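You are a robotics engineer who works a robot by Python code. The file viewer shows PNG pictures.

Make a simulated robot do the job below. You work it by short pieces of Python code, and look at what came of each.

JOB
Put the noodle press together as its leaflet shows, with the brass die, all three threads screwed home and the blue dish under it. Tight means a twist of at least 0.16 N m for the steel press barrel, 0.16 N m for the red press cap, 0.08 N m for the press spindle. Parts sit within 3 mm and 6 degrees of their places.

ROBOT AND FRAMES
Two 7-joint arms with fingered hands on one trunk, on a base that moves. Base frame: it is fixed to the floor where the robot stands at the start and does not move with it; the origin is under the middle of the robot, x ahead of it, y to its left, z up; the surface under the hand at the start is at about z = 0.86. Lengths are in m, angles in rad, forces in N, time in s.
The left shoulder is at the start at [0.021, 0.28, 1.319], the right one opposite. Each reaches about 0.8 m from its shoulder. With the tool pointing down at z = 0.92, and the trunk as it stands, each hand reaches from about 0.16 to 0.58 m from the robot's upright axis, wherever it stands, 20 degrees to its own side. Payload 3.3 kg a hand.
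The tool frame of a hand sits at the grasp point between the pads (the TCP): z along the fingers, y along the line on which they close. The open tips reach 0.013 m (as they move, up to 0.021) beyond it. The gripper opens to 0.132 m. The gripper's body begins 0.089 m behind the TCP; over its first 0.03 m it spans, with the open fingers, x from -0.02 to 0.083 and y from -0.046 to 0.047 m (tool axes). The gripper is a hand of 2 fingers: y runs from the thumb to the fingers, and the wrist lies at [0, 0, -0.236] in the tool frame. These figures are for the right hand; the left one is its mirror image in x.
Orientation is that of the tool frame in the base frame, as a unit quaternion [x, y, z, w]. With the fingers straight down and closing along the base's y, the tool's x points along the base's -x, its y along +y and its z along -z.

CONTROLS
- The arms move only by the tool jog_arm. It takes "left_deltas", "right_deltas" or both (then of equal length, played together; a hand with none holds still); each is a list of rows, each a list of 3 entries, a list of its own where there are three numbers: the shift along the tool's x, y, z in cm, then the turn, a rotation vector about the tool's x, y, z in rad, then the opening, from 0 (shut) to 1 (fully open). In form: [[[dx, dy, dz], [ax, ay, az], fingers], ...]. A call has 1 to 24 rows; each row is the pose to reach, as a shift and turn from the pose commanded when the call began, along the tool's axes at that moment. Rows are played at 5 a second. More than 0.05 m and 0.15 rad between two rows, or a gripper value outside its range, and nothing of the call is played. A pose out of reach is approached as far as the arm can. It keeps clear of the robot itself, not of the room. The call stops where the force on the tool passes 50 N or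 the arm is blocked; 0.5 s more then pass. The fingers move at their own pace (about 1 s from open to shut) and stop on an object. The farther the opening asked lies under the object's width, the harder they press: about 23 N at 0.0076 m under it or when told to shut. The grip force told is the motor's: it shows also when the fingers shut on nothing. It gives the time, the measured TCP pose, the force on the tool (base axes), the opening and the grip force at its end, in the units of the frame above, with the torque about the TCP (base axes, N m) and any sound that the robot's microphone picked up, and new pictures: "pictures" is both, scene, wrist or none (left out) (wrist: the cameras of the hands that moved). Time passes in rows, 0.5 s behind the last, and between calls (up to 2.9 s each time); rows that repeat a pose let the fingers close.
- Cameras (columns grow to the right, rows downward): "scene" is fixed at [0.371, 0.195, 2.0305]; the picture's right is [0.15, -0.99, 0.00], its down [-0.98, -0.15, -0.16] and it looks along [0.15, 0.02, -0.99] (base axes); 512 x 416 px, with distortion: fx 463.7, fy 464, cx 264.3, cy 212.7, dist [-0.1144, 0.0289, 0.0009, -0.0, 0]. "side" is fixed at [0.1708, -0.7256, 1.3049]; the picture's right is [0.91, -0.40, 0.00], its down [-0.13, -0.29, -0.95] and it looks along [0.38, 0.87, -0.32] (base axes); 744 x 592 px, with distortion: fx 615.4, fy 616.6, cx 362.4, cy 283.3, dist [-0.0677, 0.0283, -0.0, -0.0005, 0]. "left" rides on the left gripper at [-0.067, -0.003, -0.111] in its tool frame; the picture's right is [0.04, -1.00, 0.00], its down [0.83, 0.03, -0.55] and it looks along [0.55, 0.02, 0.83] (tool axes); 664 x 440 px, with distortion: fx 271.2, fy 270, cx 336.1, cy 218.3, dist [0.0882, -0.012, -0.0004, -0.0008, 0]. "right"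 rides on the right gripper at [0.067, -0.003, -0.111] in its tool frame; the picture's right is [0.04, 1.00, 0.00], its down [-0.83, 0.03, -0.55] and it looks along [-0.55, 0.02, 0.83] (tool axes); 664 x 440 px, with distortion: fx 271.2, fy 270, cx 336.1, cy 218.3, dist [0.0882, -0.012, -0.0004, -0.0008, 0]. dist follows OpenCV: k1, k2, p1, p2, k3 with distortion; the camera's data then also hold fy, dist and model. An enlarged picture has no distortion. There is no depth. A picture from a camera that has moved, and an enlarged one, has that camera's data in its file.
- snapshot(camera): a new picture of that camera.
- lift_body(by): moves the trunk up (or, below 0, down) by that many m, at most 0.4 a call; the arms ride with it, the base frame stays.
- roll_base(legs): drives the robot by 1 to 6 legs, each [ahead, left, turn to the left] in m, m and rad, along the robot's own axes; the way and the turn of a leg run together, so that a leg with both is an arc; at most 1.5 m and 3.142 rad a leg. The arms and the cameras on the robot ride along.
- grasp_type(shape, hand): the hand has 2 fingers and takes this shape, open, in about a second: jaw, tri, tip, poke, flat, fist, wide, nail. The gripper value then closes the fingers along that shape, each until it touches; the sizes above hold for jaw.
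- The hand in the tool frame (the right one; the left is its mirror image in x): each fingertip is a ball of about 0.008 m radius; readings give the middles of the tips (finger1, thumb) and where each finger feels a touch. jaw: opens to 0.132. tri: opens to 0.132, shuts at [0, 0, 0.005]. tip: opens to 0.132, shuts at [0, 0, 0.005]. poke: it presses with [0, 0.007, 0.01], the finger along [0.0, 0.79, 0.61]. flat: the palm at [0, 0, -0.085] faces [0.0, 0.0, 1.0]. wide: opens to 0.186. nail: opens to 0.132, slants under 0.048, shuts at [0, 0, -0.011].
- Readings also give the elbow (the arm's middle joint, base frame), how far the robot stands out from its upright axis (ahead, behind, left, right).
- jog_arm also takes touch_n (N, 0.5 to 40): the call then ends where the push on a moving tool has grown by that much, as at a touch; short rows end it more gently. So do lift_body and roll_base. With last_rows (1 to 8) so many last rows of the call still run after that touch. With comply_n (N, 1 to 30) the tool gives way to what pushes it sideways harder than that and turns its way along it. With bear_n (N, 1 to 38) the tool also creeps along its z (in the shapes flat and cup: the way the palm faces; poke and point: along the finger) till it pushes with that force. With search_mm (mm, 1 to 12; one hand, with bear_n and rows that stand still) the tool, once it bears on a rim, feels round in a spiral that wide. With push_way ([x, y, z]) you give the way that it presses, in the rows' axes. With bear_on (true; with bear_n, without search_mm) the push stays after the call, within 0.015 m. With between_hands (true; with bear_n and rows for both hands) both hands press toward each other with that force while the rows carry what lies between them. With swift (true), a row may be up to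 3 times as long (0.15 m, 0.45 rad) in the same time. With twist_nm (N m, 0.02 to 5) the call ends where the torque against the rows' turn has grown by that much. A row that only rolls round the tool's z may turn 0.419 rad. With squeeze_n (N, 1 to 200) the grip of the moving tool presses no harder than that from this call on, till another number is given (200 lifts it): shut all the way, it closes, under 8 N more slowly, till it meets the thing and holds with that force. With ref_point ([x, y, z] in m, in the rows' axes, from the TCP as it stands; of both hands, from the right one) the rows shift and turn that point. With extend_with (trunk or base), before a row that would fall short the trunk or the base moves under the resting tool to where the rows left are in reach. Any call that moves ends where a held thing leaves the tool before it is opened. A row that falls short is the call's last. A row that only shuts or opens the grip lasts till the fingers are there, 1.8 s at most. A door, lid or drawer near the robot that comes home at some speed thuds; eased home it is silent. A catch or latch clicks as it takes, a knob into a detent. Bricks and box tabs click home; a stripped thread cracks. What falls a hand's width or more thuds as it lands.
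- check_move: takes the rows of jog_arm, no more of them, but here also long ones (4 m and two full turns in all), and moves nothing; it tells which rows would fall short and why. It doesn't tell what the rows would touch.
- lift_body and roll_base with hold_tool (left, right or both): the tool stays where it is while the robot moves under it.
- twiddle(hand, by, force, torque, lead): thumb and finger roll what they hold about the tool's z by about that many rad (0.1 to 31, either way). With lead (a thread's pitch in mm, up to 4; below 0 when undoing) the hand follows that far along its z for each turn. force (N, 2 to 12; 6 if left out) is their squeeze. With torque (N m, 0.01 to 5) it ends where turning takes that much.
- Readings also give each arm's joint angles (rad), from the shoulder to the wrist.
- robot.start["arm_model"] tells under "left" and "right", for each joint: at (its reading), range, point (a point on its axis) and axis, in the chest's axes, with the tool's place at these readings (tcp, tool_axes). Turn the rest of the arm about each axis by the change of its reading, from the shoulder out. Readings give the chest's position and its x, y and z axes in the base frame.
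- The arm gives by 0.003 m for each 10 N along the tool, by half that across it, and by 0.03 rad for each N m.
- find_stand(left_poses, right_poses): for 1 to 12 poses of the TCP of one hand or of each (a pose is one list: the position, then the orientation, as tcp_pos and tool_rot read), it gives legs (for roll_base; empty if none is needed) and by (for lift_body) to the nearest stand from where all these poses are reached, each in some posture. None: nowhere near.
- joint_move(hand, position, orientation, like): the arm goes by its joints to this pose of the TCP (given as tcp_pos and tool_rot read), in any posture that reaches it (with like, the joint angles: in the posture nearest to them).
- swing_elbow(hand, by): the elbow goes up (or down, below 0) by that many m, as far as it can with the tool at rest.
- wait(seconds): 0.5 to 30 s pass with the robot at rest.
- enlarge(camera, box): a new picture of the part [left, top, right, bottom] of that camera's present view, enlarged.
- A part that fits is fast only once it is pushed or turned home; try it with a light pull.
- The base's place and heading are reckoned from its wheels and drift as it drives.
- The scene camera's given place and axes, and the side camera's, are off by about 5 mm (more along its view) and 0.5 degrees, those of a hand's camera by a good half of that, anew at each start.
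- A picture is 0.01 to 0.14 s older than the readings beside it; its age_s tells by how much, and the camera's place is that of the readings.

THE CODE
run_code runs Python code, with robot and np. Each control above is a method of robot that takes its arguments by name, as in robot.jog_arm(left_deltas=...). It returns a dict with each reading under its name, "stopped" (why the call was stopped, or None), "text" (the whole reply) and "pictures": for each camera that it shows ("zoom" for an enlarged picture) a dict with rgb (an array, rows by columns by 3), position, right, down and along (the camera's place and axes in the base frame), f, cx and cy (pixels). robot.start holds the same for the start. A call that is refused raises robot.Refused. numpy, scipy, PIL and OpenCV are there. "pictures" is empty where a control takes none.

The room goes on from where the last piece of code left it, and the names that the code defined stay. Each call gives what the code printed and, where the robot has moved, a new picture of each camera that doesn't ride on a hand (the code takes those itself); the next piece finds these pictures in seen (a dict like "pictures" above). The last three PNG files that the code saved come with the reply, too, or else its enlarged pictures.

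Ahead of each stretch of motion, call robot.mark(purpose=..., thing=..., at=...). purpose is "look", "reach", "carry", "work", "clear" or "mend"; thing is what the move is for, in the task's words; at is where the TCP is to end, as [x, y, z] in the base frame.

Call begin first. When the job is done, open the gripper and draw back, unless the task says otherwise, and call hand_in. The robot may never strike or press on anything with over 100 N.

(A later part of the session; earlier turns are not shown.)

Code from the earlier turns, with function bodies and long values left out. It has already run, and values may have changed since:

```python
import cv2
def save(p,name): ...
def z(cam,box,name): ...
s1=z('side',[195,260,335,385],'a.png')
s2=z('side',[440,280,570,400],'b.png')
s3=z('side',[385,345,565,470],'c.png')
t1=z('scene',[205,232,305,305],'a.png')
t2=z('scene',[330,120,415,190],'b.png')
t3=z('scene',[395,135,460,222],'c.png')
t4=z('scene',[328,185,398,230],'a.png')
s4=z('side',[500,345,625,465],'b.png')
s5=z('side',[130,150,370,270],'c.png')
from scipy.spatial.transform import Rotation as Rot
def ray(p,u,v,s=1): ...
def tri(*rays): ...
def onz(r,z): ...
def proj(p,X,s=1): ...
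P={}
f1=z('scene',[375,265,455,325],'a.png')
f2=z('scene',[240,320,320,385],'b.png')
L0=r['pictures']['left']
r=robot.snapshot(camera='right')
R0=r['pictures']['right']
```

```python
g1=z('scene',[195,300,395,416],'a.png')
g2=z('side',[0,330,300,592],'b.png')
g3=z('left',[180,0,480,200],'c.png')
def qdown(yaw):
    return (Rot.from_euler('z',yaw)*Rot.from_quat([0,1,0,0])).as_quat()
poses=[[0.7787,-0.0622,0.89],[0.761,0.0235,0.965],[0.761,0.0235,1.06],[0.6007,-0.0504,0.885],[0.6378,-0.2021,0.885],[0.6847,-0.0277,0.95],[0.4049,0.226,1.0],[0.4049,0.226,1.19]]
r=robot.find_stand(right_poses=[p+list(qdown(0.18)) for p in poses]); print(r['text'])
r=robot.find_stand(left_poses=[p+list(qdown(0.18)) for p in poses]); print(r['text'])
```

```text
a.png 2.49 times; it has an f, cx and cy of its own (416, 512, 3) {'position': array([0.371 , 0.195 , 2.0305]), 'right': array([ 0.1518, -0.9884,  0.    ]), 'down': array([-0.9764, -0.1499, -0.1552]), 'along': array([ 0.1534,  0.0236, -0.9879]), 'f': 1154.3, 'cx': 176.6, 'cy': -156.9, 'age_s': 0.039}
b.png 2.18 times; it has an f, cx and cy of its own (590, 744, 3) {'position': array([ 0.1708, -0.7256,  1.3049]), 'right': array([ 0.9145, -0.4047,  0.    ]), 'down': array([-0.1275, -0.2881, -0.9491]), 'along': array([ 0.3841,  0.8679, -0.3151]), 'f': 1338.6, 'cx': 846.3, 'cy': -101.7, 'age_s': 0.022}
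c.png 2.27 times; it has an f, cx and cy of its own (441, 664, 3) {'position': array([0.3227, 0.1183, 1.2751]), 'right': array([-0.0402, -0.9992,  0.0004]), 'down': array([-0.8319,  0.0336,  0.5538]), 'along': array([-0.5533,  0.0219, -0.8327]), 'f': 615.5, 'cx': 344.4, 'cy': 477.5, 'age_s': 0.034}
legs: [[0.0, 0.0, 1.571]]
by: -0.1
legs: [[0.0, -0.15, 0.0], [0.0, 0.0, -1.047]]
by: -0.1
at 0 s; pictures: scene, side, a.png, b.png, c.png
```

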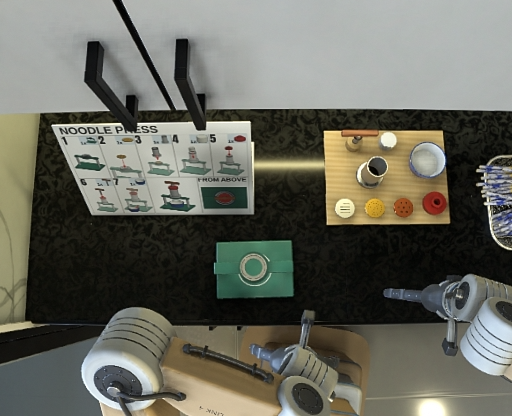

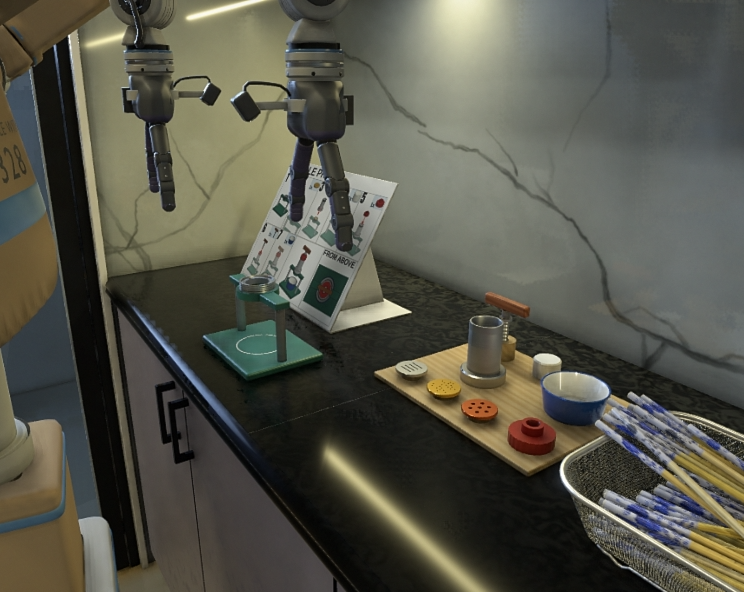

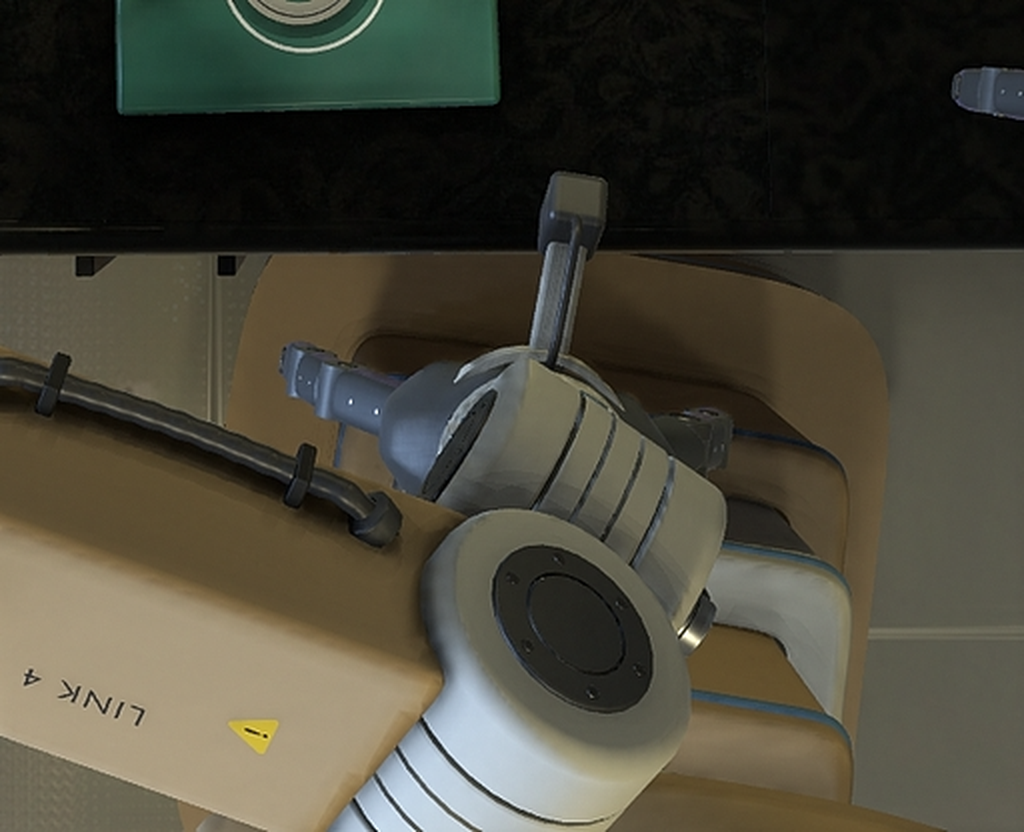

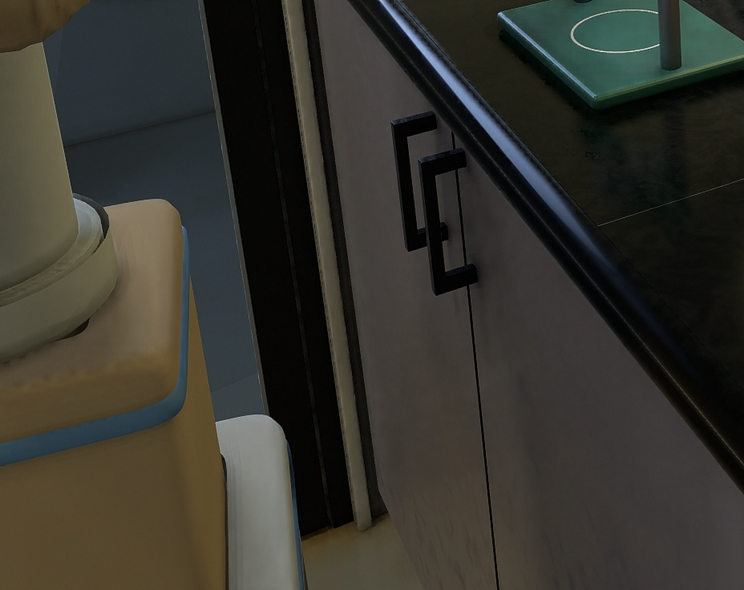

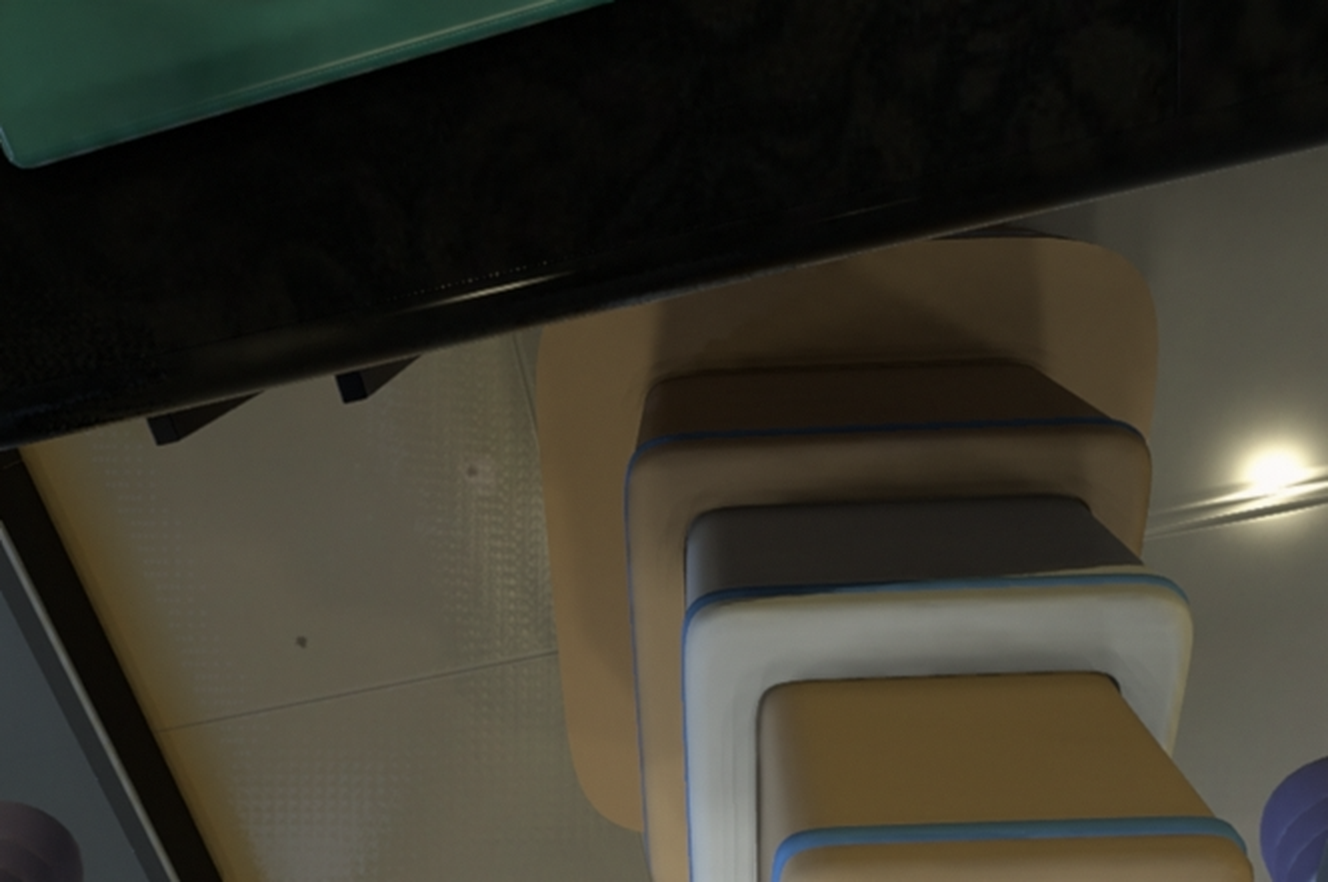

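```python
th=np.radians(10.4); N=np.array([np.cos(th),np.sin(th),0]); T=np.array([-np.sin(th),np.cos(th),0]); UP=np.array([0,0,1.])
def nt(X): return np.array([X@N,X@T,X[2]])
def rayd(p,u,v):
    K=np.array([[p['f'],0,p['cx']],[0,p.get('fy',p['f']),p['cy']],[0,0,1]])
    x,y=cv2.undistortPoints(np.array([[[u,v]]],float),K,np.array(p['dist']))[0,0]
    d=p['along']+p['right']*x+p['down']*y
    return np.array(p['position']),d/np.linalg.norm(d)
SC=robot.start['pictures']['scene']; SD=robot.start['pictures']['side']
print('edge',nt(onz(ray(g1,20,252,2),0.85)),nt(onz(ray(g1,1000,249,2),0.85)))
print('handle',nt(tri(ray(g1,227,274,2),ray(g2,420,160),ray(g3,350,400,2))[0]),nt(tri(ray(g1,85,274,2),ray(g2,392,122),ray(g3,165,442,2))[0]))
for zb in [0.15,0.2,0.25,0.3]:
    print(zb,[onz(ray(g1,u,v,2),zb)[:2] for u,v in [(620,256),(780,285),(860,325),(888,390),(870,620),(272,256),(230,400)]])
    print('   ',[onz(ray(g3,u,v,2),zb)[:2] for u,v in [(930,240),(1070,240),(1135,265),(1157,330),(538,350),(560,680),(590,805)]])
# light strip mirrored
def line_plane(r1,r2):
    n=np.cross(r1[1],r2[1]); return n/np.linalg.norm(n), r1[0]
pl=[line_plane(rayd(SC,256,165),rayd(SC,323,165)),line_plane(rayd(SD,328,452),rayd(SD,480,590)),line_plane(rayd(R0,335,193),rayd(R0,560,171))]
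A=np.array([[n@N,n[2]] for n,o in pl]); b=np.array([n@o for n,o in pl]); s=np.linalg.lstsq(A,b,rcond=None)[0]; print('strip n,z',s[0],2*0.86-s[1],[n@T for n,o in pl])
for zc in [1.4,1.45,1.5,1.55,1.6]: print(zc,nt(onz(rayd(SC,300,109),zc)),nt(onz(rayd(SC,130,131),zc+0.04)),nt(onz(rayd(SC,198,129),zc+0.04)))
# leaflet corners
print('leaf BR',nt(tri(rayd(SC,254,214),rayd(SD,331,334))[0]),'TR',nt(tri(rayd(SC,251,121),rayd(SD,397,183))[0]))
print('wall',nt(onz(rayd(R0,300,340),0.86)))
for k,v in P.items(): print(k,nt(v[0]))
```

```text
edge [0.3052 0.294  0.85  ] [ 0.2925 -0.1943  0.85  ]
handle [0.2849 0.1962 0.7879] [0.2863 0.27   0.7876]
0.15 [array([ 0.243 , -0.0384]), array([ 0.24  , -0.1667]), array([ 0.2191, -0.233 ]), array([ 0.1731, -0.2606]), array([-0.0002, -0.2669]), array([0.201 , 0.2346]), array([0.087 , 0.2499])]
    [array([ 0.247 , -0.0698]), array([ 0.2426, -0.1805]), array([ 0.2231, -0.2347]), array([ 0.1754, -0.2603]), array([0.181 , 0.2488]), array([-0.1041,  0.2586]), array([-0.2375,  0.2412])]
0.2 [array([ 0.2464, -0.0322]), array([ 0.2435, -0.1571]), array([ 0.2231, -0.2216]), array([ 0.1784, -0.2485]), array([ 0.0097, -0.2546]), array([0.2055, 0.2336]), array([0.0946, 0.2484])]
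    [array([ 0.2504, -0.0614]), array([ 0.2461, -0.1673]), array([ 0.2275, -0.2191]), array([ 0.1819, -0.2434]), array([0.1873, 0.243 ]), array([-0.0851,  0.2524]), array([-0.2126,  0.2358])]
0.25 [array([ 0.2498, -0.026 ]), array([ 0.247 , -0.1475]), array([ 0.2272, -0.2102]), array([ 0.1837, -0.2364]), array([ 0.0196, -0.2423]), array([0.2101, 0.2325]), array([0.1021, 0.247 ])]
    [array([ 0.2538, -0.0531]), array([ 0.2497, -0.154 ]), array([ 0.2319, -0.2034]), array([ 0.1885, -0.2266]), array([0.1936, 0.2372]), array([-0.0661,  0.2462]), array([-0.1877,  0.2303])]
0.3 [array([ 0.2532, -0.0198]), array([ 0.2505, -0.1379]), array([ 0.2312, -0.1989]), array([ 0.1889, -0.2243]), array([ 0.0294, -0.23  ]), array([0.2146, 0.2314]), array([0.1097, 0.2455])]
    [array([ 0.2571, -0.0447]), array([ 0.2533, -0.1407]), array([ 0.2364, -0.1877]), array([ 0.195 , -0.2098]), array([0.1999, 0.2314]), array([-0.0472,  0.2399]), array([-0.1628,  0.2249])]
strip n,z 0.8818781905630108 1.5269655795021777 [np.float64(0.026781081699824644), np.float64(0.0019372998503669869), np.float64(-0.03164864075439977)]
1.4 [0.6483 0.0663 1.4   ] [0.6092 0.2994 1.44  ] [0.6085 0.2073 1.44  ]
1.45 [0.6286 0.0709 1.45  ] [0.5915 0.2846 1.49  ] [0.5908 0.2004 1.49  ]
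1.5 [0.6089 0.0756 1.5   ] [0.5738 0.2698 1.54  ] [0.5732 0.1934 1.54  ]
1.55 [0.5892 0.0802 1.55  ] [0.5561 0.255  1.59  ] [0.5555 0.1864 1.59  ]
1.6 [0.5696 0.0849 1.6   ] [0.5384 0.2402 1.64  ] [0.5379 0.1794 1.64  ]
leaf BR [0.5785 0.1472 0.8617] TR [0.7274 0.1457 1.1263]
wall [ 0.922  -0.3519  0.86  ]
ring [0.439  0.1492 0.9902]
circle [0.4382 0.1488 0.8756]
die [ 0.5818 -0.158   0.8858]
copper [ 0.581  -0.2311  0.8868]
steeldie [ 0.5835 -0.0818  0.8859]
barreltop [ 0.6685 -0.1508  0.9652]
piston [ 0.7547 -0.2017  0.9015]
cap [ 0.5908 -0.3139  0.9002]
dish [ 0.6973 -0.2966  0.9114]
holder [ 0.7527 -0.1145  0.9016]
handle [ 0.7527 -0.114   0.97  ]
cornerFR [0.371  0.0553 0.8747]
cornerBR [0.5065 0.0552 0.8751]
cornerFL [0.3707 0.2425 0.8735]
cornerBL [0.507  0.242  0.8735]
beamFR [0.4267 0.0604 0.9771]
at 0 s; pictures: none, as the robot has not moved
```

```python
from scipy.optimize import least_squares
AM=robot.start['arm_model']
def fk(hand,q):
    m=AM[hand]; R=np.eye(3); t=np.zeros(3); pts=[]
    for i in range(7):
        p=np.array(m['point'][i]); a=np.array(m['axis'][i]); a=a/np.linalg.norm(a)
        pts.append(R@p+t)
        Ri=Rot.from_rotvec(a*(q[i]-m['at'][i])).as_matrix()
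        t=t+R@(p-Ri@p); R=R@Ri
    return R@np.array(m['tcp'])+t, R@np.array(m['tool_axes']).T, pts
print(fk('right',AM['right']['at'])[:2])
def W(n,t,z): return n*N+t*T+z*UP
def Rtool(yaw,tilt=0,az=0):
    # tool pointing down, yaw about z (0: closing along base y), then tilted so the fingers point toward azimuth az
    R=Rot.from_euler('z',yaw)*Rot.from_quat([0,1,0,0])
    ax=np.array([np.sin(az),-np.cos(az),0])
    return (Rot.from_rotvec(ax*tilt)*R).as_matrix()
def ik(hand,chest,p,R,q0,w=0.002,qref=None):
    cp,cR=chest; pl=cR.T@(p-cp); Rl=cR.T@R
    rg=np.array(AM[hand]['range']); mid=rg.mean(1); half=(rg[:,1]-rg[:,0])/2
    def f(q):
        x,Rr,_=fk(hand,q)
        reg=w*((q-mid)/half)**3*np.array([1,1,1,1,1,1,0.1]) if qref is None else w*(q-qref)
        return np.r_[x-pl,0.2*Rot.from_matrix(Rr@Rl.T).as_rotvec(),reg]
    s=least_squares(f,np.clip(q0,rg[:,0]+1e-3,rg[:,1]-1e-3),bounds=(rg[:,0],rg[:,1]))
    return s.x,np.linalg.norm(s.fun[:6]),cp+cR@fk(hand,s.x)[2][3]
def chest_at(n,t,phi,dz):
    Rz=Rot.from_euler('z',th+np.radians(phi)).as_matrix()
    return W(n,t,1.319+dz)+Rz@np.array([0.008,0,0]),Rz
keys={'die':(W(0.582,-0.158,0.887),Rtool(th)),'barrel':(W(0.6685,-0.151,0.945),Rtool(th)),'piston':(W(0.755,-0.202,0.893),Rtool(th)),'cap':(W(0.591,-0.314,0.885),Rtool(th)),
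'spindle':(W(0.753,-0.114,0.968),Rtool(th+np.pi/2)),'spindleup':(W(0.753,-0.114,1.05),Rtool(th+np.pi/2)),'ring':(W(0.439,0.149,0.99),Rtool(th)),'top':(W(0.439,0.149,1.19),Rtool(th)),
'dishpick':(W(0.697,-0.297,0.90),Rtool(th,np.radians(50),th)),'dishpre':(W(0.33,0.149,0.91),Rtool(th,np.radians(50),th)),'dishput':(W(0.439,0.149,0.905),Rtool(th,np.radians(50),th))}
for cand in [(-0.03,-0.1,62,-0.1),(0,-0.15,80,-0.05),(0,-0.25,80,-0.05)]:
    ch=chest_at(*cand); print(cand)
    for k,(p,R) in keys.items():
        q,e,el=ik('right',ch,p,R,np.array(AM['right']['at']))
        print('  %-9s'%k,np.round(q,2),round(e*1000,1),np.round(nt(el),2))
g4=z('scene',[295,315,380,380],'a.png')
```

```text
(array([ 0.3853, -0.1126, -0.1555]), array([[-0.9999,  0.0001,  0.011 ],
       [ 0.0001,  1.    , -0.0006],
       [-0.011 , -0.0006, -0.9999]]))
(-0.03, -0.1, 62, -0.1)
  die       [-0.23  1.97 -0.39  1.87 -0.86  0.2   1.42] 0.0 [ 0.49 -0.3   1.31]
  barrel    [ 2.39  1.34 -2.55  1.24 -1.47  0.22  0.91] 0.1 [ 0.51 -0.28  1.26]
  piston    [ 1.56  1.03 -2.57  0.28 -1.12  0.94  0.58] 5.1 [ 0.52 -0.18  1.19]
  cap       [ 0.4   2.07 -1.3   1.78 -0.68  0.29  1.02] 0.0 [ 0.45 -0.37  1.33]
  spindle   [ 1.85  0.9  -2.57  0.38 -1.36  0.76 -0.99] 15.0 [ 0.51 -0.14  1.25]
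  spindleup [ 2.2   0.96 -2.57  0.59 -1.47  0.53 -0.97] 31.6 [ 0.51 -0.18  1.31]
  ring      [ 2.11  0.49 -2.25  1.54 -1.18  0.48  2.07] 0.0 [ 0.44 -0.06  1.34]
  top       [ 2.49  0.16 -2.57  1.1  -1.47  1.11  1.6 ] 3.4 [ 0.35 -0.05  1.44]
  dishpick  [-0.01  1.99 -1.45  2.03  0.37 -0.8   0.92] 0.0 [ 0.48 -0.34  1.31]
  dishpre   [ 1.84 -0.4  -2.37  1.66 -1.47  0.1   2.99] 14.4 [0.23 0.08 1.27]
  dishput   [ 1.81 -0.21 -2.53  1.63 -1.39 -0.06  2.85] 0.1 [0.29 0.07 1.26]
(0, -0.15, 80, -0.05)
  die       [ 0.31  2.02 -1.37  2.06 -0.49  0.    1.49] 0.0 [ 0.55 -0.25  1.37]
  barrel    [ 0.36  2.06 -1.21  1.73 -0.72  0.34  1.33] 0.0 [ 0.54 -0.25  1.38]
  piston    [ 0.12  1.81 -1.28  1.14 -0.5   0.62  1.16] 0.0 [ 0.57 -0.22  1.31]
  cap       [-0.31  1.98 -1.82  1.89  0.53  0.12  1.35] 0.0 [ 0.56 -0.2   1.36]
  spindle   [-0.2   1.96 -0.74  1.2  -0.76  0.67 -0.36] 0.0 [ 0.56 -0.19  1.36]
  spindleup [ 2.    1.25 -2.57  0.3  -1.47  0.6  -1.15] 59.6 [ 0.57 -0.12  1.29]
  ring      [ 2.06  0.89 -2.22  1.85 -1.25  0.23  2.3 ] 0.0 [ 0.52 -0.03  1.35]
  top       [ 2.67  0.59 -2.54  1.65 -1.35  0.82  2.11] 0.0 [ 0.45 -0.07  1.48]
  dishpick  [ 0.85  1.39 -2.57  2.   -1.36 -1.62  3.  ] 37.7 [ 0.57 -0.19  1.21]
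  dishpre   [ 1.62 -0.37 -2.57  1.39 -1.47  0.27  3.  ] 17.7 [0.21 0.11 1.26]
  dishput   [ 1.63 -0.   -2.53  1.61 -1.47 -0.07  3.  ] 7.4 [0.31 0.11 1.27]
(0, -0.25, 80, -0.05)
  die       [-0.03  1.85 -0.7   1.95 -0.8   0.02  1.68] 0.0 [ 0.56 -0.3   1.33]
  barrel    [-0.14  1.97 -0.59  1.61 -0.82  0.36  1.49] 0.0 [ 0.56 -0.29  1.36]
  piston    [ 1.21  1.49 -1.64  0.77 -1.25  0.28  0.73] 0.0 [ 0.57 -0.28  1.25]
  cap       [ 0.04  2.08 -1.51  2.02 -0.09  0.06  1.42] 0.0 [ 0.54 -0.33  1.39]
  spindle   [ 1.85  1.19 -2.33  0.55 -1.39  0.48 -0.81] 0.1 [ 0.56 -0.2   1.29]
  spindleup [ 2.19  1.16 -2.57  0.61 -1.47  0.46 -0.81] 23.7 [ 0.56 -0.2   1.33]
  ring      [ 1.92  0.55 -2.24  1.26 -1.2   0.43  2.08] 0.0 [ 0.46 -0.05  1.34]
  top       [ 2.33  0.28 -2.57  0.97 -1.47  0.97  1.76] 4.8 [ 0.38 -0.07  1.45]
  dishpick  [-0.16  1.82 -1.47  2.12  0.38 -1.15  1.17] 0.0 [ 0.57 -0.32  1.31]
  dishpre   [ 1.56 -0.36 -2.57  0.98 -1.47  0.17  2.69] 15.2 [0.21 0.01 1.24]
  dishput   [ 1.5  -0.11 -2.52  0.94 -1.47 -0.03  2.52] 0.1 [0.28 0.01 1.23]
a.png 5.87 times; it has an f, cx and cy of its own (416, 512, 3) {'position': array([0.371 , 0.195 , 2.0305]), 'right': array([ 0.1518, -0.9884,  0.    ]), 'down': array([-0.9764, -0.1499, -0.1552]), 'along': array([ 0.1534,  0.0236, -0.9879]), 'f': 2720.6, 'cx': -181.3, 'cy': -594.3, 'age_s': 0.039}
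at 0 s; pictures: a.png
```

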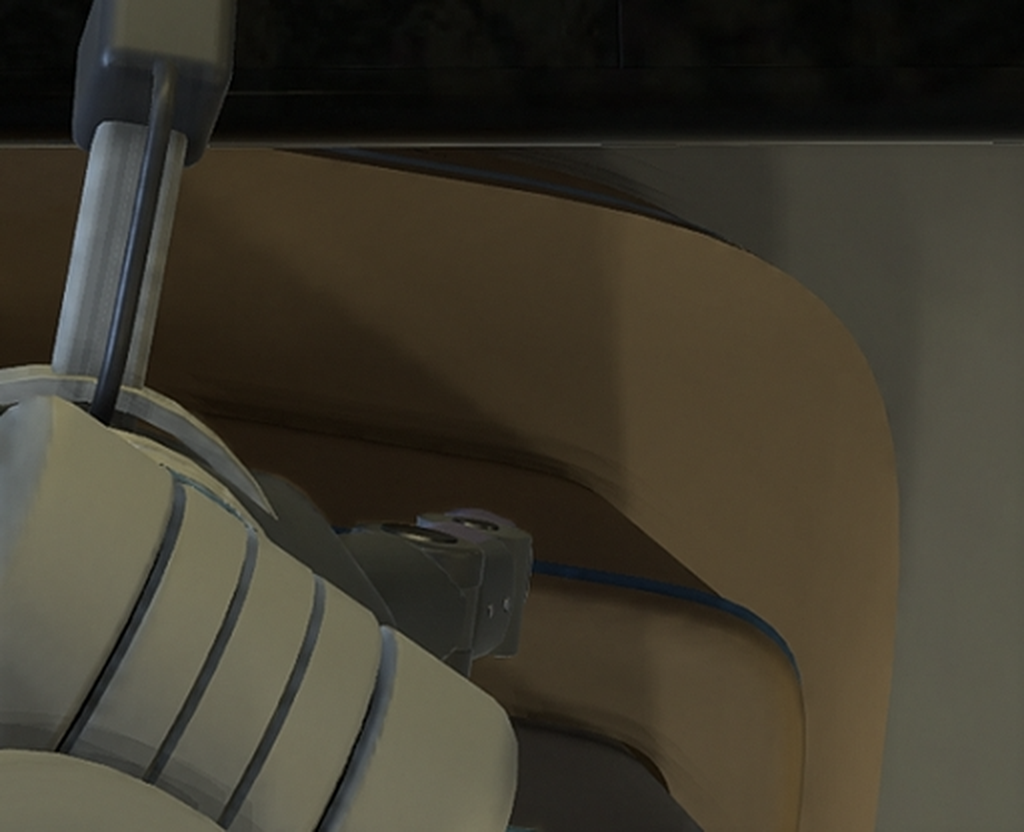

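```python
st=dict(robot.start)
def pose(h='right'):
    return np.array(st[h+'_tcp_pos']),Rot.from_quat(st[h+'_tool_rot']).as_matrix()
def rows_for(p0,R0_,targets):
    return [[list(map(float,R0_.T@(p-p0)*100)),list(map(float,Rot.from_matrix(R0_.T@R).as_rotvec())),float(g)] for p,R,g in targets]
def virt(cand,p,R):
    n,t,phi,dz=cand; Rz=Rot.from_euler('z',th+np.radians(phi)).as_matrix()
    return Rz.T@(p-W(n,t,dz)),Rz.T@R
p0,R0_=pose()
cand=(0,-0.2,80,-0.03)
seq=[W(0.582,-0.158,1.0),W(0.582,-0.158,0.887),W(0.56,-0.1,1.03),W(0.439,0.149,1.02),W(0.439,0.149,0.99),W(0.439,0.149,1.04),W(0.6685,-0.151,1.02),W(0.6685,-0.151,0.945),W(0.6,-0.1,1.09),W(0.439,0.149,1.09),W(0.439,0.149,1.14),W(0.755,-0.202,1.02),W(0.755,-0.202,0.893),W(0.755,-0.202,1.02),W(0.439,0.149,1.12),W(0.753,-0.114,1.03),W(0.753,-0.114,0.968),W(0.753,-0.114,1.01),W(0.439,0.149,1.19)]
r=robot.check_move(right_deltas=rows_for(p0,R0_,[virt(cand,p,Rtool(th+np.pi/2))+(1,) for p in seq])); print(r)
```

```text
Traceback (most recent call last):
  File "code11", line 12, in <module>
    r=robot.check_move(right_deltas=rows_for(p0,R0_,[virt(cand,p,Rtool(th+np.pi/2))+(1,) for p in seq])); print(r)
Refused: row 19 goes too far
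at 0 s; pictures: scene, side
```

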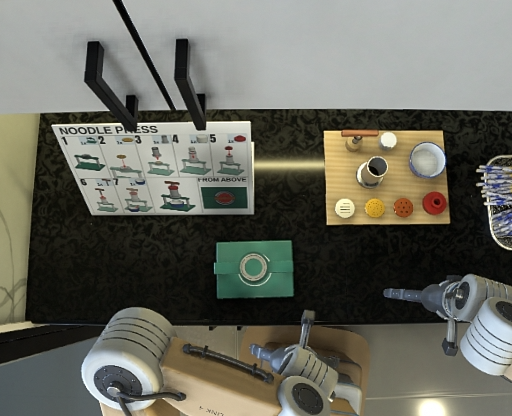

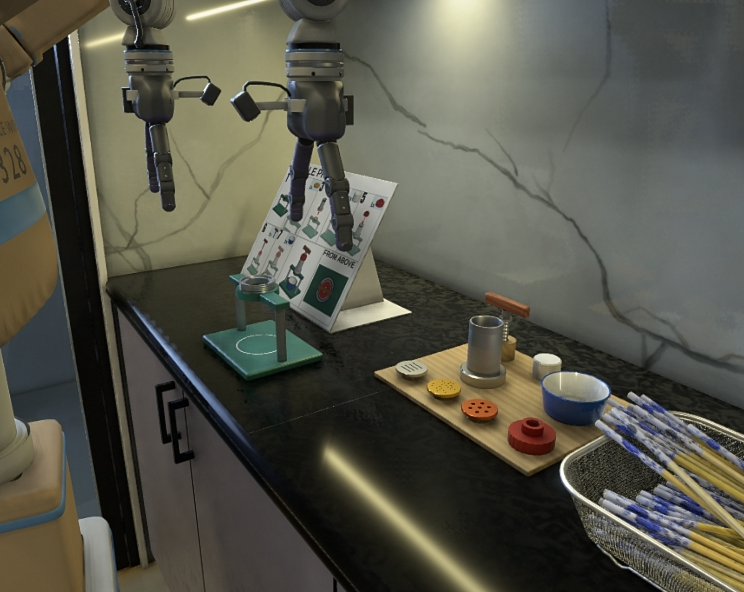

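```python
import time
seq=[W(0.582,-0.158,1.0),W(0.582,-0.158,0.887),W(0.56,-0.1,1.03),W(0.439,0.149,0.99),W(0.755,-0.202,1.02),W(0.755,-0.202,0.893),W(0.755,-0.202,1.02),W(0.591,-0.314,0.885),W(0.439,0.149,1.12),W(0.753,-0.114,1.03),W(0.753,-0.114,0.968),W(0.753,-0.114,1.01),W(0.439,0.149,1.19)]
for cand in [(0,-0.2,80,-0.03),(0,-0.15,80,0),(0,-0.2,80,0.0),(0.035,-0.25,90,0),(-0.03,-0.13,70,-0.05)]:
    t0=time.time()
    r=robot.check_move(right_deltas=rows_for(p0,R0_,[virt(cand,p,Rtool(th+np.pi/2))+(1,) for p in seq])); print(cand,r['text'],time.time()-t0)
print(r.keys())
```

```text
(0, -0.2, 80, -0.03) right hand would fall short: row 1, 2, 3, 4, 5, 6, 7, 8, 9, 10, 11, 12, 13 (row 1: joint 3, 5 at its end (1 is at the shoulder); short by 0.178 m and 0.07 rad; another posture of the arm reaches the last pose; with extend_with the robot looks for a place from which the rows are in reach)
right fingertips at the last pose, as now bent (base frame): [[0.406, -0.299, 1.216], [0.431, -0.444, 1.216]] 1.1189615726470947
(0, -0.15, 80, 0) right hand would fall short: row 1, 2, 3, 4, 5, 6, 7, 8, 9, 10, 11, 12, 13 (row 1: joint 3, 4 at its end (1 is at the shoulder); short by 0.298 m and 0.087 rad; another posture of the arm reaches the last pose; with extend_with the robot looks for a place from which the rows are in reach)
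right fingertips at the last pose, as now bent (base frame): [[0.356, -0.307, 1.186], [0.382, -0.453, 1.186]] 1.106132984161377
(0, -0.2, 80, 0.0) right hand would fall short: row 1, 2, 3, 4, 5, 6, 7, 8, 9, 10, 11, 13 (row 1: joint 3, 5 at its end (1 is at the shoulder); short by 0.174 m and 0.052 rad; another posture of the arm reaches the last pose; with extend_with the robot looks for a place from which the rows are in reach)
right fingertips at the last pose, as now bent (base frame): [[0.406, -0.299, 1.186], [0.431, -0.444, 1.186]] 1.0990898609161377
(0.035, -0.25, 90, 0) right hand would fall short: row 1, 2, 3, 4, 5, 6, 7, 8, 9, 10, 11, 12, 13 (row 1: joint 4 at its end (1 is at the shoulder); short by 0.296 m and 0.0 rad; another posture of the arm reaches the last pose; with extend_with the robot looks for a place from which the rows are in reach)
right fingertips at the last pose, as now bent (base frame): [[0.398, -0.33, 1.186], [0.397, -0.478, 1.186]] 1.2594590187072754
(-0.03, -0.13, 70, -0.05) right hand would fall short: row 1, 2, 3, 4, 5, 6, 7, 8, 9, 10, 11, 12, 13 (row 1: joint 3, 5 at its end (1 is at the shoulder); short by 0.173 m and 0.105 rad; another posture of the arm reaches the last pose; with extend_with the robot looks for a place from which the rows are in reach)
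right fingertips at the last pose, as now bent (base frame): [[0.396, -0.275, 1.236], [0.446, -0.415, 1.236]] 1.4927606582641602
dict_keys(['stopped', 'text', 'right hand would fall short', 'right fingertips at the last pose, as now bent (base frame)', 'pictures'])
at 0 s; pictures: scene, side
```

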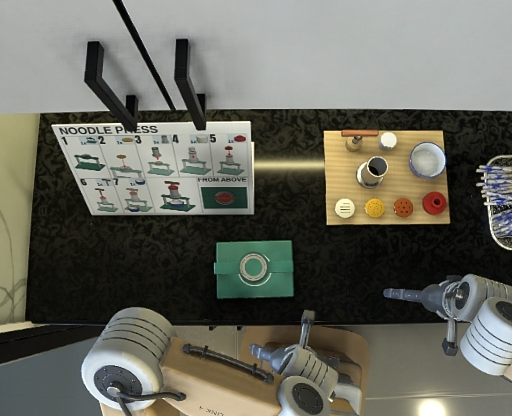

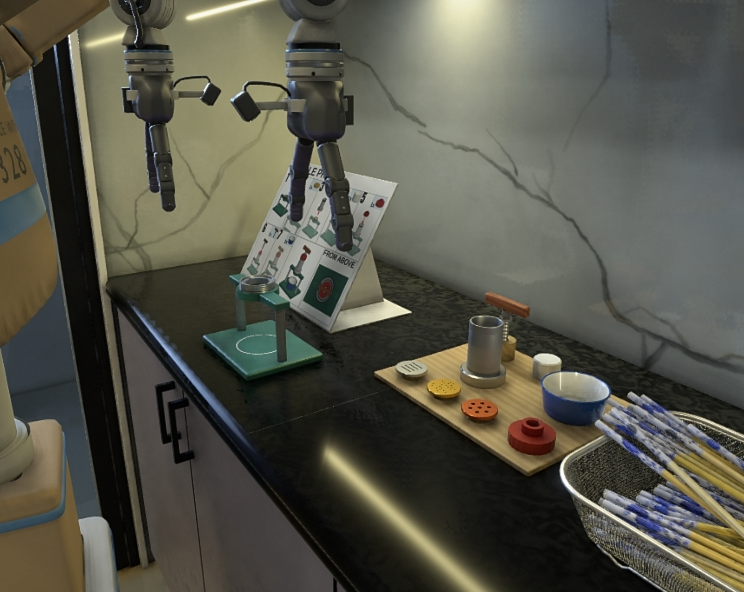

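```python
def rodr(a,t):
    K=np.array([[0,-a[2],a[1]],[a[2],0,-a[0]],[-a[1],a[0],0]]); return np.eye(3)+np.sin(t)*K+(1-np.cos(t))*K@K
MM={h:dict(P=np.array(AM[h]['point']),A=np.array(AM[h]['axis'])/np.linalg.norm(AM[h]['axis'],axis=1)[:,None],at=np.array(AM[h]['at']),rg=np.array(AM[h]['range']),tcp=np.array(AM[h]['tcp']),R=np.array(AM[h]['tool_axes']).T) for h in AM}
def fkj(h,q):
    m=MM[h]; R=np.eye(3); t=np.zeros(3); Ps=np.zeros((7,3)); As=np.zeros((7,3))
    for i in range(7):
        p=m['P'][i]; Ps[i]=R@p+t; As[i]=R@m['A'][i]
        Ri=rodr(m['A'][i],q[i]-m['at'][i]); t=t+R@(p-Ri@p); R=R@Ri
    x=R@m['tcp']+t
    return x,R@m['R'],np.vstack([np.cross(As,x-Ps).T,As.T]),Ps
def rv(R):
    return cv2.Rodrigues(R)[0].ravel()
def ikm(h,chest,p,R,q0,iters=60,free7=True):
    cp,cR=chest; pl=cR.T@(p-cp); Rl=cR.T@R; rg=MM[h]['rg'].copy()
    if free7: rg[6]=[-30,30]
    q=np.array(q0,float)
    for it in range(iters):
        x,Rr,J,Ps=fkj(h,q); e=np.r_[pl-x,0.2*rv(Rl@Rr.T)]; J=J*np.array([1,1,1,.2,.2,.2])[:,None]
        g=np.exp(-(q-rg[:,0])/0.15)-np.exp(-(rg[:,1]-q)/0.15); g[3]*=0.3
        Wt=np.ones(7)
        for k in range(3):
            Jw=J*Wt; Ji=Jw.T@np.linalg.inv(Jw@Jw.T+2e-5*np.eye(6))
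            gn=(g*Wt-Ji@(Jw@(g*Wt)))*(0.15 if it<iters-8 else 0)
            dq=Wt*(Ji@e+gn)
            bad=((q<=rg[:,0]+1e-6)&(dq<0))|((q>=rg[:,1]-1e-6)&(dq>0))
            if not bad.any(): break
            Wt[bad]=0
        s=np.abs(dq).max()
        if s>0.2: dq*=0.2/s
        q=np.clip(q+dq,rg[:,0],rg[:,1])
    x,Rr,J,Ps=fkj(h,q); e=np.r_[pl-x,0.2*rv(Rl@Rr.T)]
    return q,np.linalg.norm(e),np.minimum(q-rg[:,0],rg[:,1]-q).min(),cp+cR@Ps[3]
keys['spindleup']=(W(0.753,-0.114,1.01),Rtool(th+np.pi/2))
qA=np.array([2.0,0.7,-2.0,1.4,-1.1,0.5,1]); qB=np.array([-0.3,2.05,-0.8,1.5,-0.6,0.4,1])
t0=time.time()
for cand in [(0,-0.1,80,-0.05),(0,-0.2,80,-0.05),(0,-0.2,80,0.02),(0.035,-0.15,90,-0.03),(0.035,-0.25,90,0),(-0.03,-0.1,70,-0.08)]:
    ch=chest_at(*cand); print(cand)
    for k,(p,R) in keys.items():
        s='  %-9s'%k
        for q0 in (qA,qB):
            q,e,m,el=ikm('right',ch,p,R,q0); s+=' | %s e%.0f m%.2f el%s'%(np.round(q,2),e*1000,m,np.round(nt(el),2))
        print(s)
print(time.time()-t0)
```

```text
] e0 m0.05 el[ 0.42 -0.07  1.47] | [-0.66  2.57  0.78  1.43 -1.47  0.74  2.  ] e12 m0.00 el[ 0.45 -0.08  1.46]
  dishpick  | [ 1.62  2.47 -2.57  2.09  0.32 -0.91  0.13] e0 m0.00 el[ 0.43 -0.47  1.23] | [ 0.05  1.76 -1.94  2.07  0.87 -1.06  0.85] e0 m0.44 el[ 0.56 -0.29  1.3 ]
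  dishpre   | [ 1.61 -0.37 -2.57  1.26 -1.47  0.2   2.93] e5 m0.00 el[0.21 0.06 1.26] | [-1.15  2.57  0.85  2.02 -1.16 -0.12  2.65] e153 m0.00 el[ 0.46 -0.01  1.36]
  dishput   | [ 1.59 -0.04 -2.53  1.36 -1.46 -0.06  2.82] e0 m0.00 el[0.3  0.07 1.25] | [-1.15  2.57  0.65  2.06 -1.16 -0.38  2.7 ] e110 m0.00 el[ 0.46 -0.01  1.35]
(0, -0.2, 80, 0.02)
  die       | [ 1.37  1.74 -2.13  1.83 -0.83 -0.15  1.42] e0 m0.43 el[ 0.56 -0.3   1.33] | [-0.13  1.75 -0.92  1.86 -0.52 -0.07  1.56] e0 m0.66 el[ 0.57 -0.26  1.37]
  barrel    | [ 1.57  1.75 -1.98  1.49 -1.17  0.03  1.14] e0 m0.30 el[ 0.56 -0.3   1.33] | [-0.13  1.86 -0.85  1.59 -0.59  0.27  1.45] e0 m0.70 el[ 0.57 -0.25  1.4 ]
  piston    | [ 1.09  1.49 -2.08  0.86 -0.7   0.54  1.04] e0 m0.48 el[ 0.57 -0.24  1.31] | [-1.15  1.75 -0.25  1.02 -0.2   0.62  1.46] e7 m0.00 el[ 0.57 -0.22  1.33]
  cap       | [ 1.61  2.26 -2.27  1.75 -0.91 -0.14  0.86] e0 m0.30 el[ 0.49 -0.43  1.32] | [ 0.07  1.83 -1.76  1.81  0.11  0.02  1.35] e0 m0.70 el[ 0.56 -0.28  1.39]
  spindle   | [ 1.61  1.39 -2.15  0.76 -1.19  0.38 -0.72] e0 m0.28 el[ 0.57 -0.2   1.33] | [-0.9   1.97 -0.36  1.1  -0.35  0.69 -0.02] e0 m0.25 el[ 0.57 -0.18  1.38]
  spindleup | [ 1.89  1.41 -2.24  0.76 -1.36  0.29 -0.81] e0 m0.10 el[ 0.57 -0.2   1.35] | [-0.69  2.05 -0.58  1.18 -0.32  0.74  0.02] e0 m0.46 el[ 0.56 -0.18  1.42]
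  ring      | [ 1.78  0.73 -2.16  1.52 -1.13  0.18  2.17] e0 m0.33 el[ 0.5  -0.03  1.37] | [-1.15  2.56  0.52  1.59 -0.75  0.33  2.36] e0 m0.00 el[ 0.47 -0.02  1.42]
  top       | [ 2.37  0.6  -2.4   1.52 -1.31  0.65  2.13] e0 m0.16 el[ 0.46 -0.06  1.51] | [-0.76  2.56  0.71  1.53 -1.27  0.67  2.14] e0 m0.01 el[ 0.46 -0.07  1.51]
  dishpick  | [ 1.9   2.57 -2.57  1.88  0.07 -0.81  0.08] e21 m0.00 el[ 0.41 -0.47  1.24] | [-0.09  1.54 -1.75  1.84  0.71 -1.1   1.02] e0 m0.68 el[ 0.56 -0.28  1.3 ]
  dishpre   | [ 1.34 -0.4  -2.57  0.9  -1.47  0.07  2.79] e28 m0.00 el[0.2  0.04 1.26] | [-1.15  2.57  0.63  2.01 -0.88 -0.19  2.57] e179 m0.00 el[ 0.46 -0.01  1.42]
  dishput   | [ 1.33 -0.06 -2.46  1.   -1.46 -0.22  2.67] e0 m0.00 el[0.29 0.05 1.25] | [-1.15  2.57  0.46  1.91 -0.84 -0.24  2.48] e142 m0.00 el[ 0.47 -0.02  1.42]
(0.035, -0.15, 90, -0.03)
  die       | [ 1.26  2.3  -2.08  2.13 -0.82 -0.18  1.27] e0 m0.26 el[ 0.55 -0.3   1.33] | [ 0.2   2.04 -1.82  2.15  0.02 -0.12  1.46] e0 m0.36 el[ 0.59 -0.16  1.39]
  barrel    | [ 1.13  2.28 -1.76  1.85 -0.99  0.13  1.15] e0 m0.29 el[ 0.55 -0.28  1.36] | [ 0.29  2.2  -1.72  1.91 -0.18  0.26  1.44] e0 m0.37 el[ 0.57 -0.17  1.43]
  piston    | [ 1.48  2.11 -2.08  1.17 -1.04  0.26  0.69] e0 m0.42 el[ 0.58 -0.26  1.29] | [ 0.35  1.88 -2.07  1.34  0.14  0.52  1.49] e0 m0.50 el[ 0.6  -0.16  1.35]
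  cap       | [ 1.04  2.45 -2.48  1.89 -0.28  0.09  0.86] e0 m0.09 el[ 0.52 -0.32  1.38] | [-0.47  1.64 -2.15  1.83  1.05 -0.07  1.38] e0 m0.42 el[ 0.61 -0.14  1.29]
  spindle   | [ 0.93  2.04 -1.57  1.38 -1.04  0.37 -0.56] e0 m0.42 el[ 0.59 -0.21  1.35] | [-0.06  2.1  -1.51  1.52  0.01  0.59  0.04] e0 m0.46 el[ 0.58 -0.12  1.41]
  spindleup | [ 0.97  1.39 -2.57  0.03 -1.47  1.63 -1.32] e42 m0.00 el[ 0.6  -0.08  1.23] | [-0.02  2.21 -1.52  1.55 -0.04  0.66  0.01] e0 m0.35 el[ 0.57 -0.12  1.44]
  ring      | [ 2.12  1.13 -2.28  2.14 -1.28  0.09  2.51] e0 m0.18 el[0.57 0.01 1.35] | [-0.73  2.22  0.36  2.16 -0.93  0.15  2.56] e0 m0.34 el[0.54 0.02 1.41]
  top       | [ 2.84  0.86 -2.5   2.   -1.47  0.71  2.38] e0 m0.00 el[ 0.53 -0.05  1.48] | [-0.18  2.41  0.39  2.03 -1.22  0.77  2.42] e0 m0.15 el[ 0.5  -0.06  1.51]
  dishpick  | [ 1.29  2.57 -2.57  2.03  0.14 -0.73  0.56] e43 m0.00 el[ 0.49 -0.36  1.33] | [-1.15  1.33 -1.21  1.86  1.47 -1.02  0.73] e6 m0.00 el[ 0.59 -0.21  1.24]
  dishpre   | [ 1.59 -0.3  -2.53  1.63 -1.45  0.24  3.38] e0 m0.02 el[0.21 0.15 1.27] | [-1.15  2.57  0.77  2.18 -1.2  -0.01  3.01] e142 m0.00 el[0.46 0.11 1.38]
  dishput   | [ 1.58  0.04 -2.57  1.81 -1.46 -0.05  3.34] e0 m0.00 el[0.31 0.17 1.27] | [-1.15  2.57  0.53  2.2  -1.19 -0.24  3.02] e97 m0.00 el[0.46 0.11 1.37]
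(0.035, -0.25, 90, 0)
  die       | [ 1.5   1.97 -2.17  2.02 -0.95 -0.24  1.53] e0 m0.40 el[ 0.59 -0.32  1.31] | [ 0.04  1.88 -1.27  2.05 -0.34 -0.15  1.72] e0 m0.46 el[ 0.6  -0.22  1.38]
  barrel    | [ 1.26  1.98 -1.75  1.75 -1.09  0.04  1.34] e0 m0.38 el[ 0.59 -0.31  1.34] | [ 0.16  2.02 -1.29  1.82 -0.42  0.22  1.61] e0 m0.55 el[ 0.59 -0.24  1.42]
  piston    | [ 1.66  1.88 -2.26  1.13 -1.01  0.21  0.89] e0 m0.31 el[ 0.6  -0.29  1.3 ] | [ 0.06  1.78 -1.49  1.3  -0.17  0.48  1.51] e0 m0.79 el[ 0.61 -0.23  1.35]
  cap       | [ 1.24  2.33 -2.32  1.98 -0.57 -0.13  1.06] e0 m0.24 el[ 0.54 -0.41  1.36] | [ 0.11  1.87 -2.06  1.99  0.35 -0.1   1.39] e0 m0.51 el[ 0.6  -0.25  1.38]
  spindle   | [ 1.04  1.74 -1.47  1.17 -1.22  0.24 -0.53] e0 m0.25 el[ 0.61 -0.24  1.33] | [-0.35  2.   -0.98  1.38 -0.23  0.58  0.11] e0 m0.56 el[ 0.59 -0.18  1.41]
  spindleup | [ 2.15  1.46 -2.57  0.6  -1.47  0.41 -0.88] e27 m0.00 el[ 0.6  -0.17  1.33] | [-0.26  2.11 -1.06  1.44 -0.24  0.64  0.11] e0 m0.46 el[ 0.58 -0.18  1.44]
  ring      | [ 1.87  0.86 -2.2   1.61 -1.17  0.18  2.3 ] e0 m0.29 el[ 0.52 -0.02  1.37] | [-1.05  2.44  0.49  1.68 -0.82  0.32  2.46] e0 m0.10 el[ 0.49 -0.01  1.41]
  top       | [ 2.47  0.67 -2.45  1.55 -1.37  0.67  2.21] e0 m0.09 el[ 0.48 -0.06  1.49] | [-0.62  2.52  0.58  1.57 -1.26  0.72  2.25] e0 m0.05 el[ 0.47 -0.07  1.51]
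  dishpick  | [ 1.64  2.57 -2.57  2.07  0.06 -0.97  0.38] e31 m0.00 el[ 0.49 -0.46  1.28] | [-0.14  1.46 -1.97  1.97  1.22 -1.25  0.82] e0 m0.24 el[ 0.6  -0.25  1.26]
  dishpre   | [ 1.43 -0.27 -2.57  1.02 -1.47  0.16  2.87] e14 m0.00 el[0.22 0.04 1.26] | [-1.15  2.57  0.67  1.96 -1.01 -0.08  2.74] e164 m0.00 el[0.46 0.01 1.4 ]
  dishput   | [ 1.41  0.   -2.51  1.08 -1.47 -0.06  2.77] e0 m0.00 el[0.3  0.06 1.25] | [-1.15  2.57  0.47  2.03 -0.99 -0.34  2.8 ] e125 m0.00 el[0.46 0.01 1.4 ]
(-0.03, -0.1, 70, -0.08)
  die       | [ 1.11  1.87 -1.49  1.88 -1.19  0.02  1.24] e0 m0.28 el[ 0.49 -0.32  1.27] | [ 0.05  2.04 -0.97  1.94 -0.59  0.17  1.42] e0 m0.53 el[ 0.5  -0.26  1.35]
  barrel    | [ 2.27  1.42 -2.57  0.95 -1.47  0.28  0.7 ] e35 m0.00 el[ 0.53 -0.22  1.26] | [-0.11  2.07 -0.75  1.54 -0.72  0.51  1.26] e0 m0.50 el[ 0.5  -0.23  1.36]
  piston    | [ 1.41  1.23 -2.4   0.25 -1.14  0.91  0.48] e0 m0.16 el[ 0.53 -0.16  1.2 ] | [-0.85  1.88 -0.41  0.88 -0.45  0.86  1.17] e0 m0.30 el[ 0.53 -0.2   1.27]
  cap       | [ 1.17  2.19 -1.78  1.71 -1.01  0.15  0.76] e0 m0.37 el[ 0.43 -0.39  1.29] | [ 0.21  2.12 -1.66  1.79 -0.14  0.32  1.13] e0 m0.44 el[ 0.48 -0.29  1.37]
  spindle   | [ 1.73  1.04 -2.57  0.2  -1.41  0.86 -1.16] e12 m0.00 el[ 0.53 -0.1   1.24] | [-0.76  2.16 -0.57  1.01 -0.24  0.96 -0.06] e0 m0.39 el[ 0.52 -0.15  1.33]
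  spindleup | [ 2.    1.09 -2.57  0.35 -1.47  0.63 -1.15] e21 m0.00 el[ 0.53 -0.12  1.28] | [-0.66  2.22 -0.66  1.02 -0.25  1.04 -0.07] e0 m0.35 el[ 0.51 -0.15  1.35]
  ring      | [ 2.14  0.74 -2.27  1.77 -1.21  0.35  2.17] e0 m0.26 el[ 0.48 -0.05  1.35] | [-0.92  2.45  0.72  1.79 -1.08  0.39  2.21] e0 m0.12 el[ 0.47 -0.04  1.37]
  top       | [ 2.62  0.43 -2.53  1.45 -1.41  0.94  1.84] e0 m0.04 el[ 0.4  -0.07  1.46] | [-0.53  2.57  0.77  1.55 -1.47  0.8   1.91] e14 m0.00 el[ 0.42 -0.09  1.45]
  dishpick  | [ 1.35  2.3  -2.33  1.98  0.15 -0.68  0.38] e0 m0.24 el[ 0.4  -0.42  1.26] | [ 0.21  1.92 -1.95  1.96  0.68 -0.79  0.85] e0 m0.55 el[ 0.5  -0.29  1.31]
  dishpre   | [ 1.77 -0.4  -2.47  1.72 -1.45  0.15  3.18] e0 m0.00 el[0.21 0.11 1.27] | [-1.15  2.57  0.98  2.21 -1.31 -0.15  2.69] e139 m0.00 el[0.45 0.   1.33]
  dishput   | [ 1.75 -0.07 -2.55  1.77 -1.44 -0.12  3.03] e0 m0.02 el[0.31 0.11 1.27] | [-1.15  2.57  0.75  2.14 -1.3  -0.37  2.65] e93 m0.00 el[0.46 0.   1.33]
3.4449620246887207
at 0 s; pictures: none, as the robot has not moved
```

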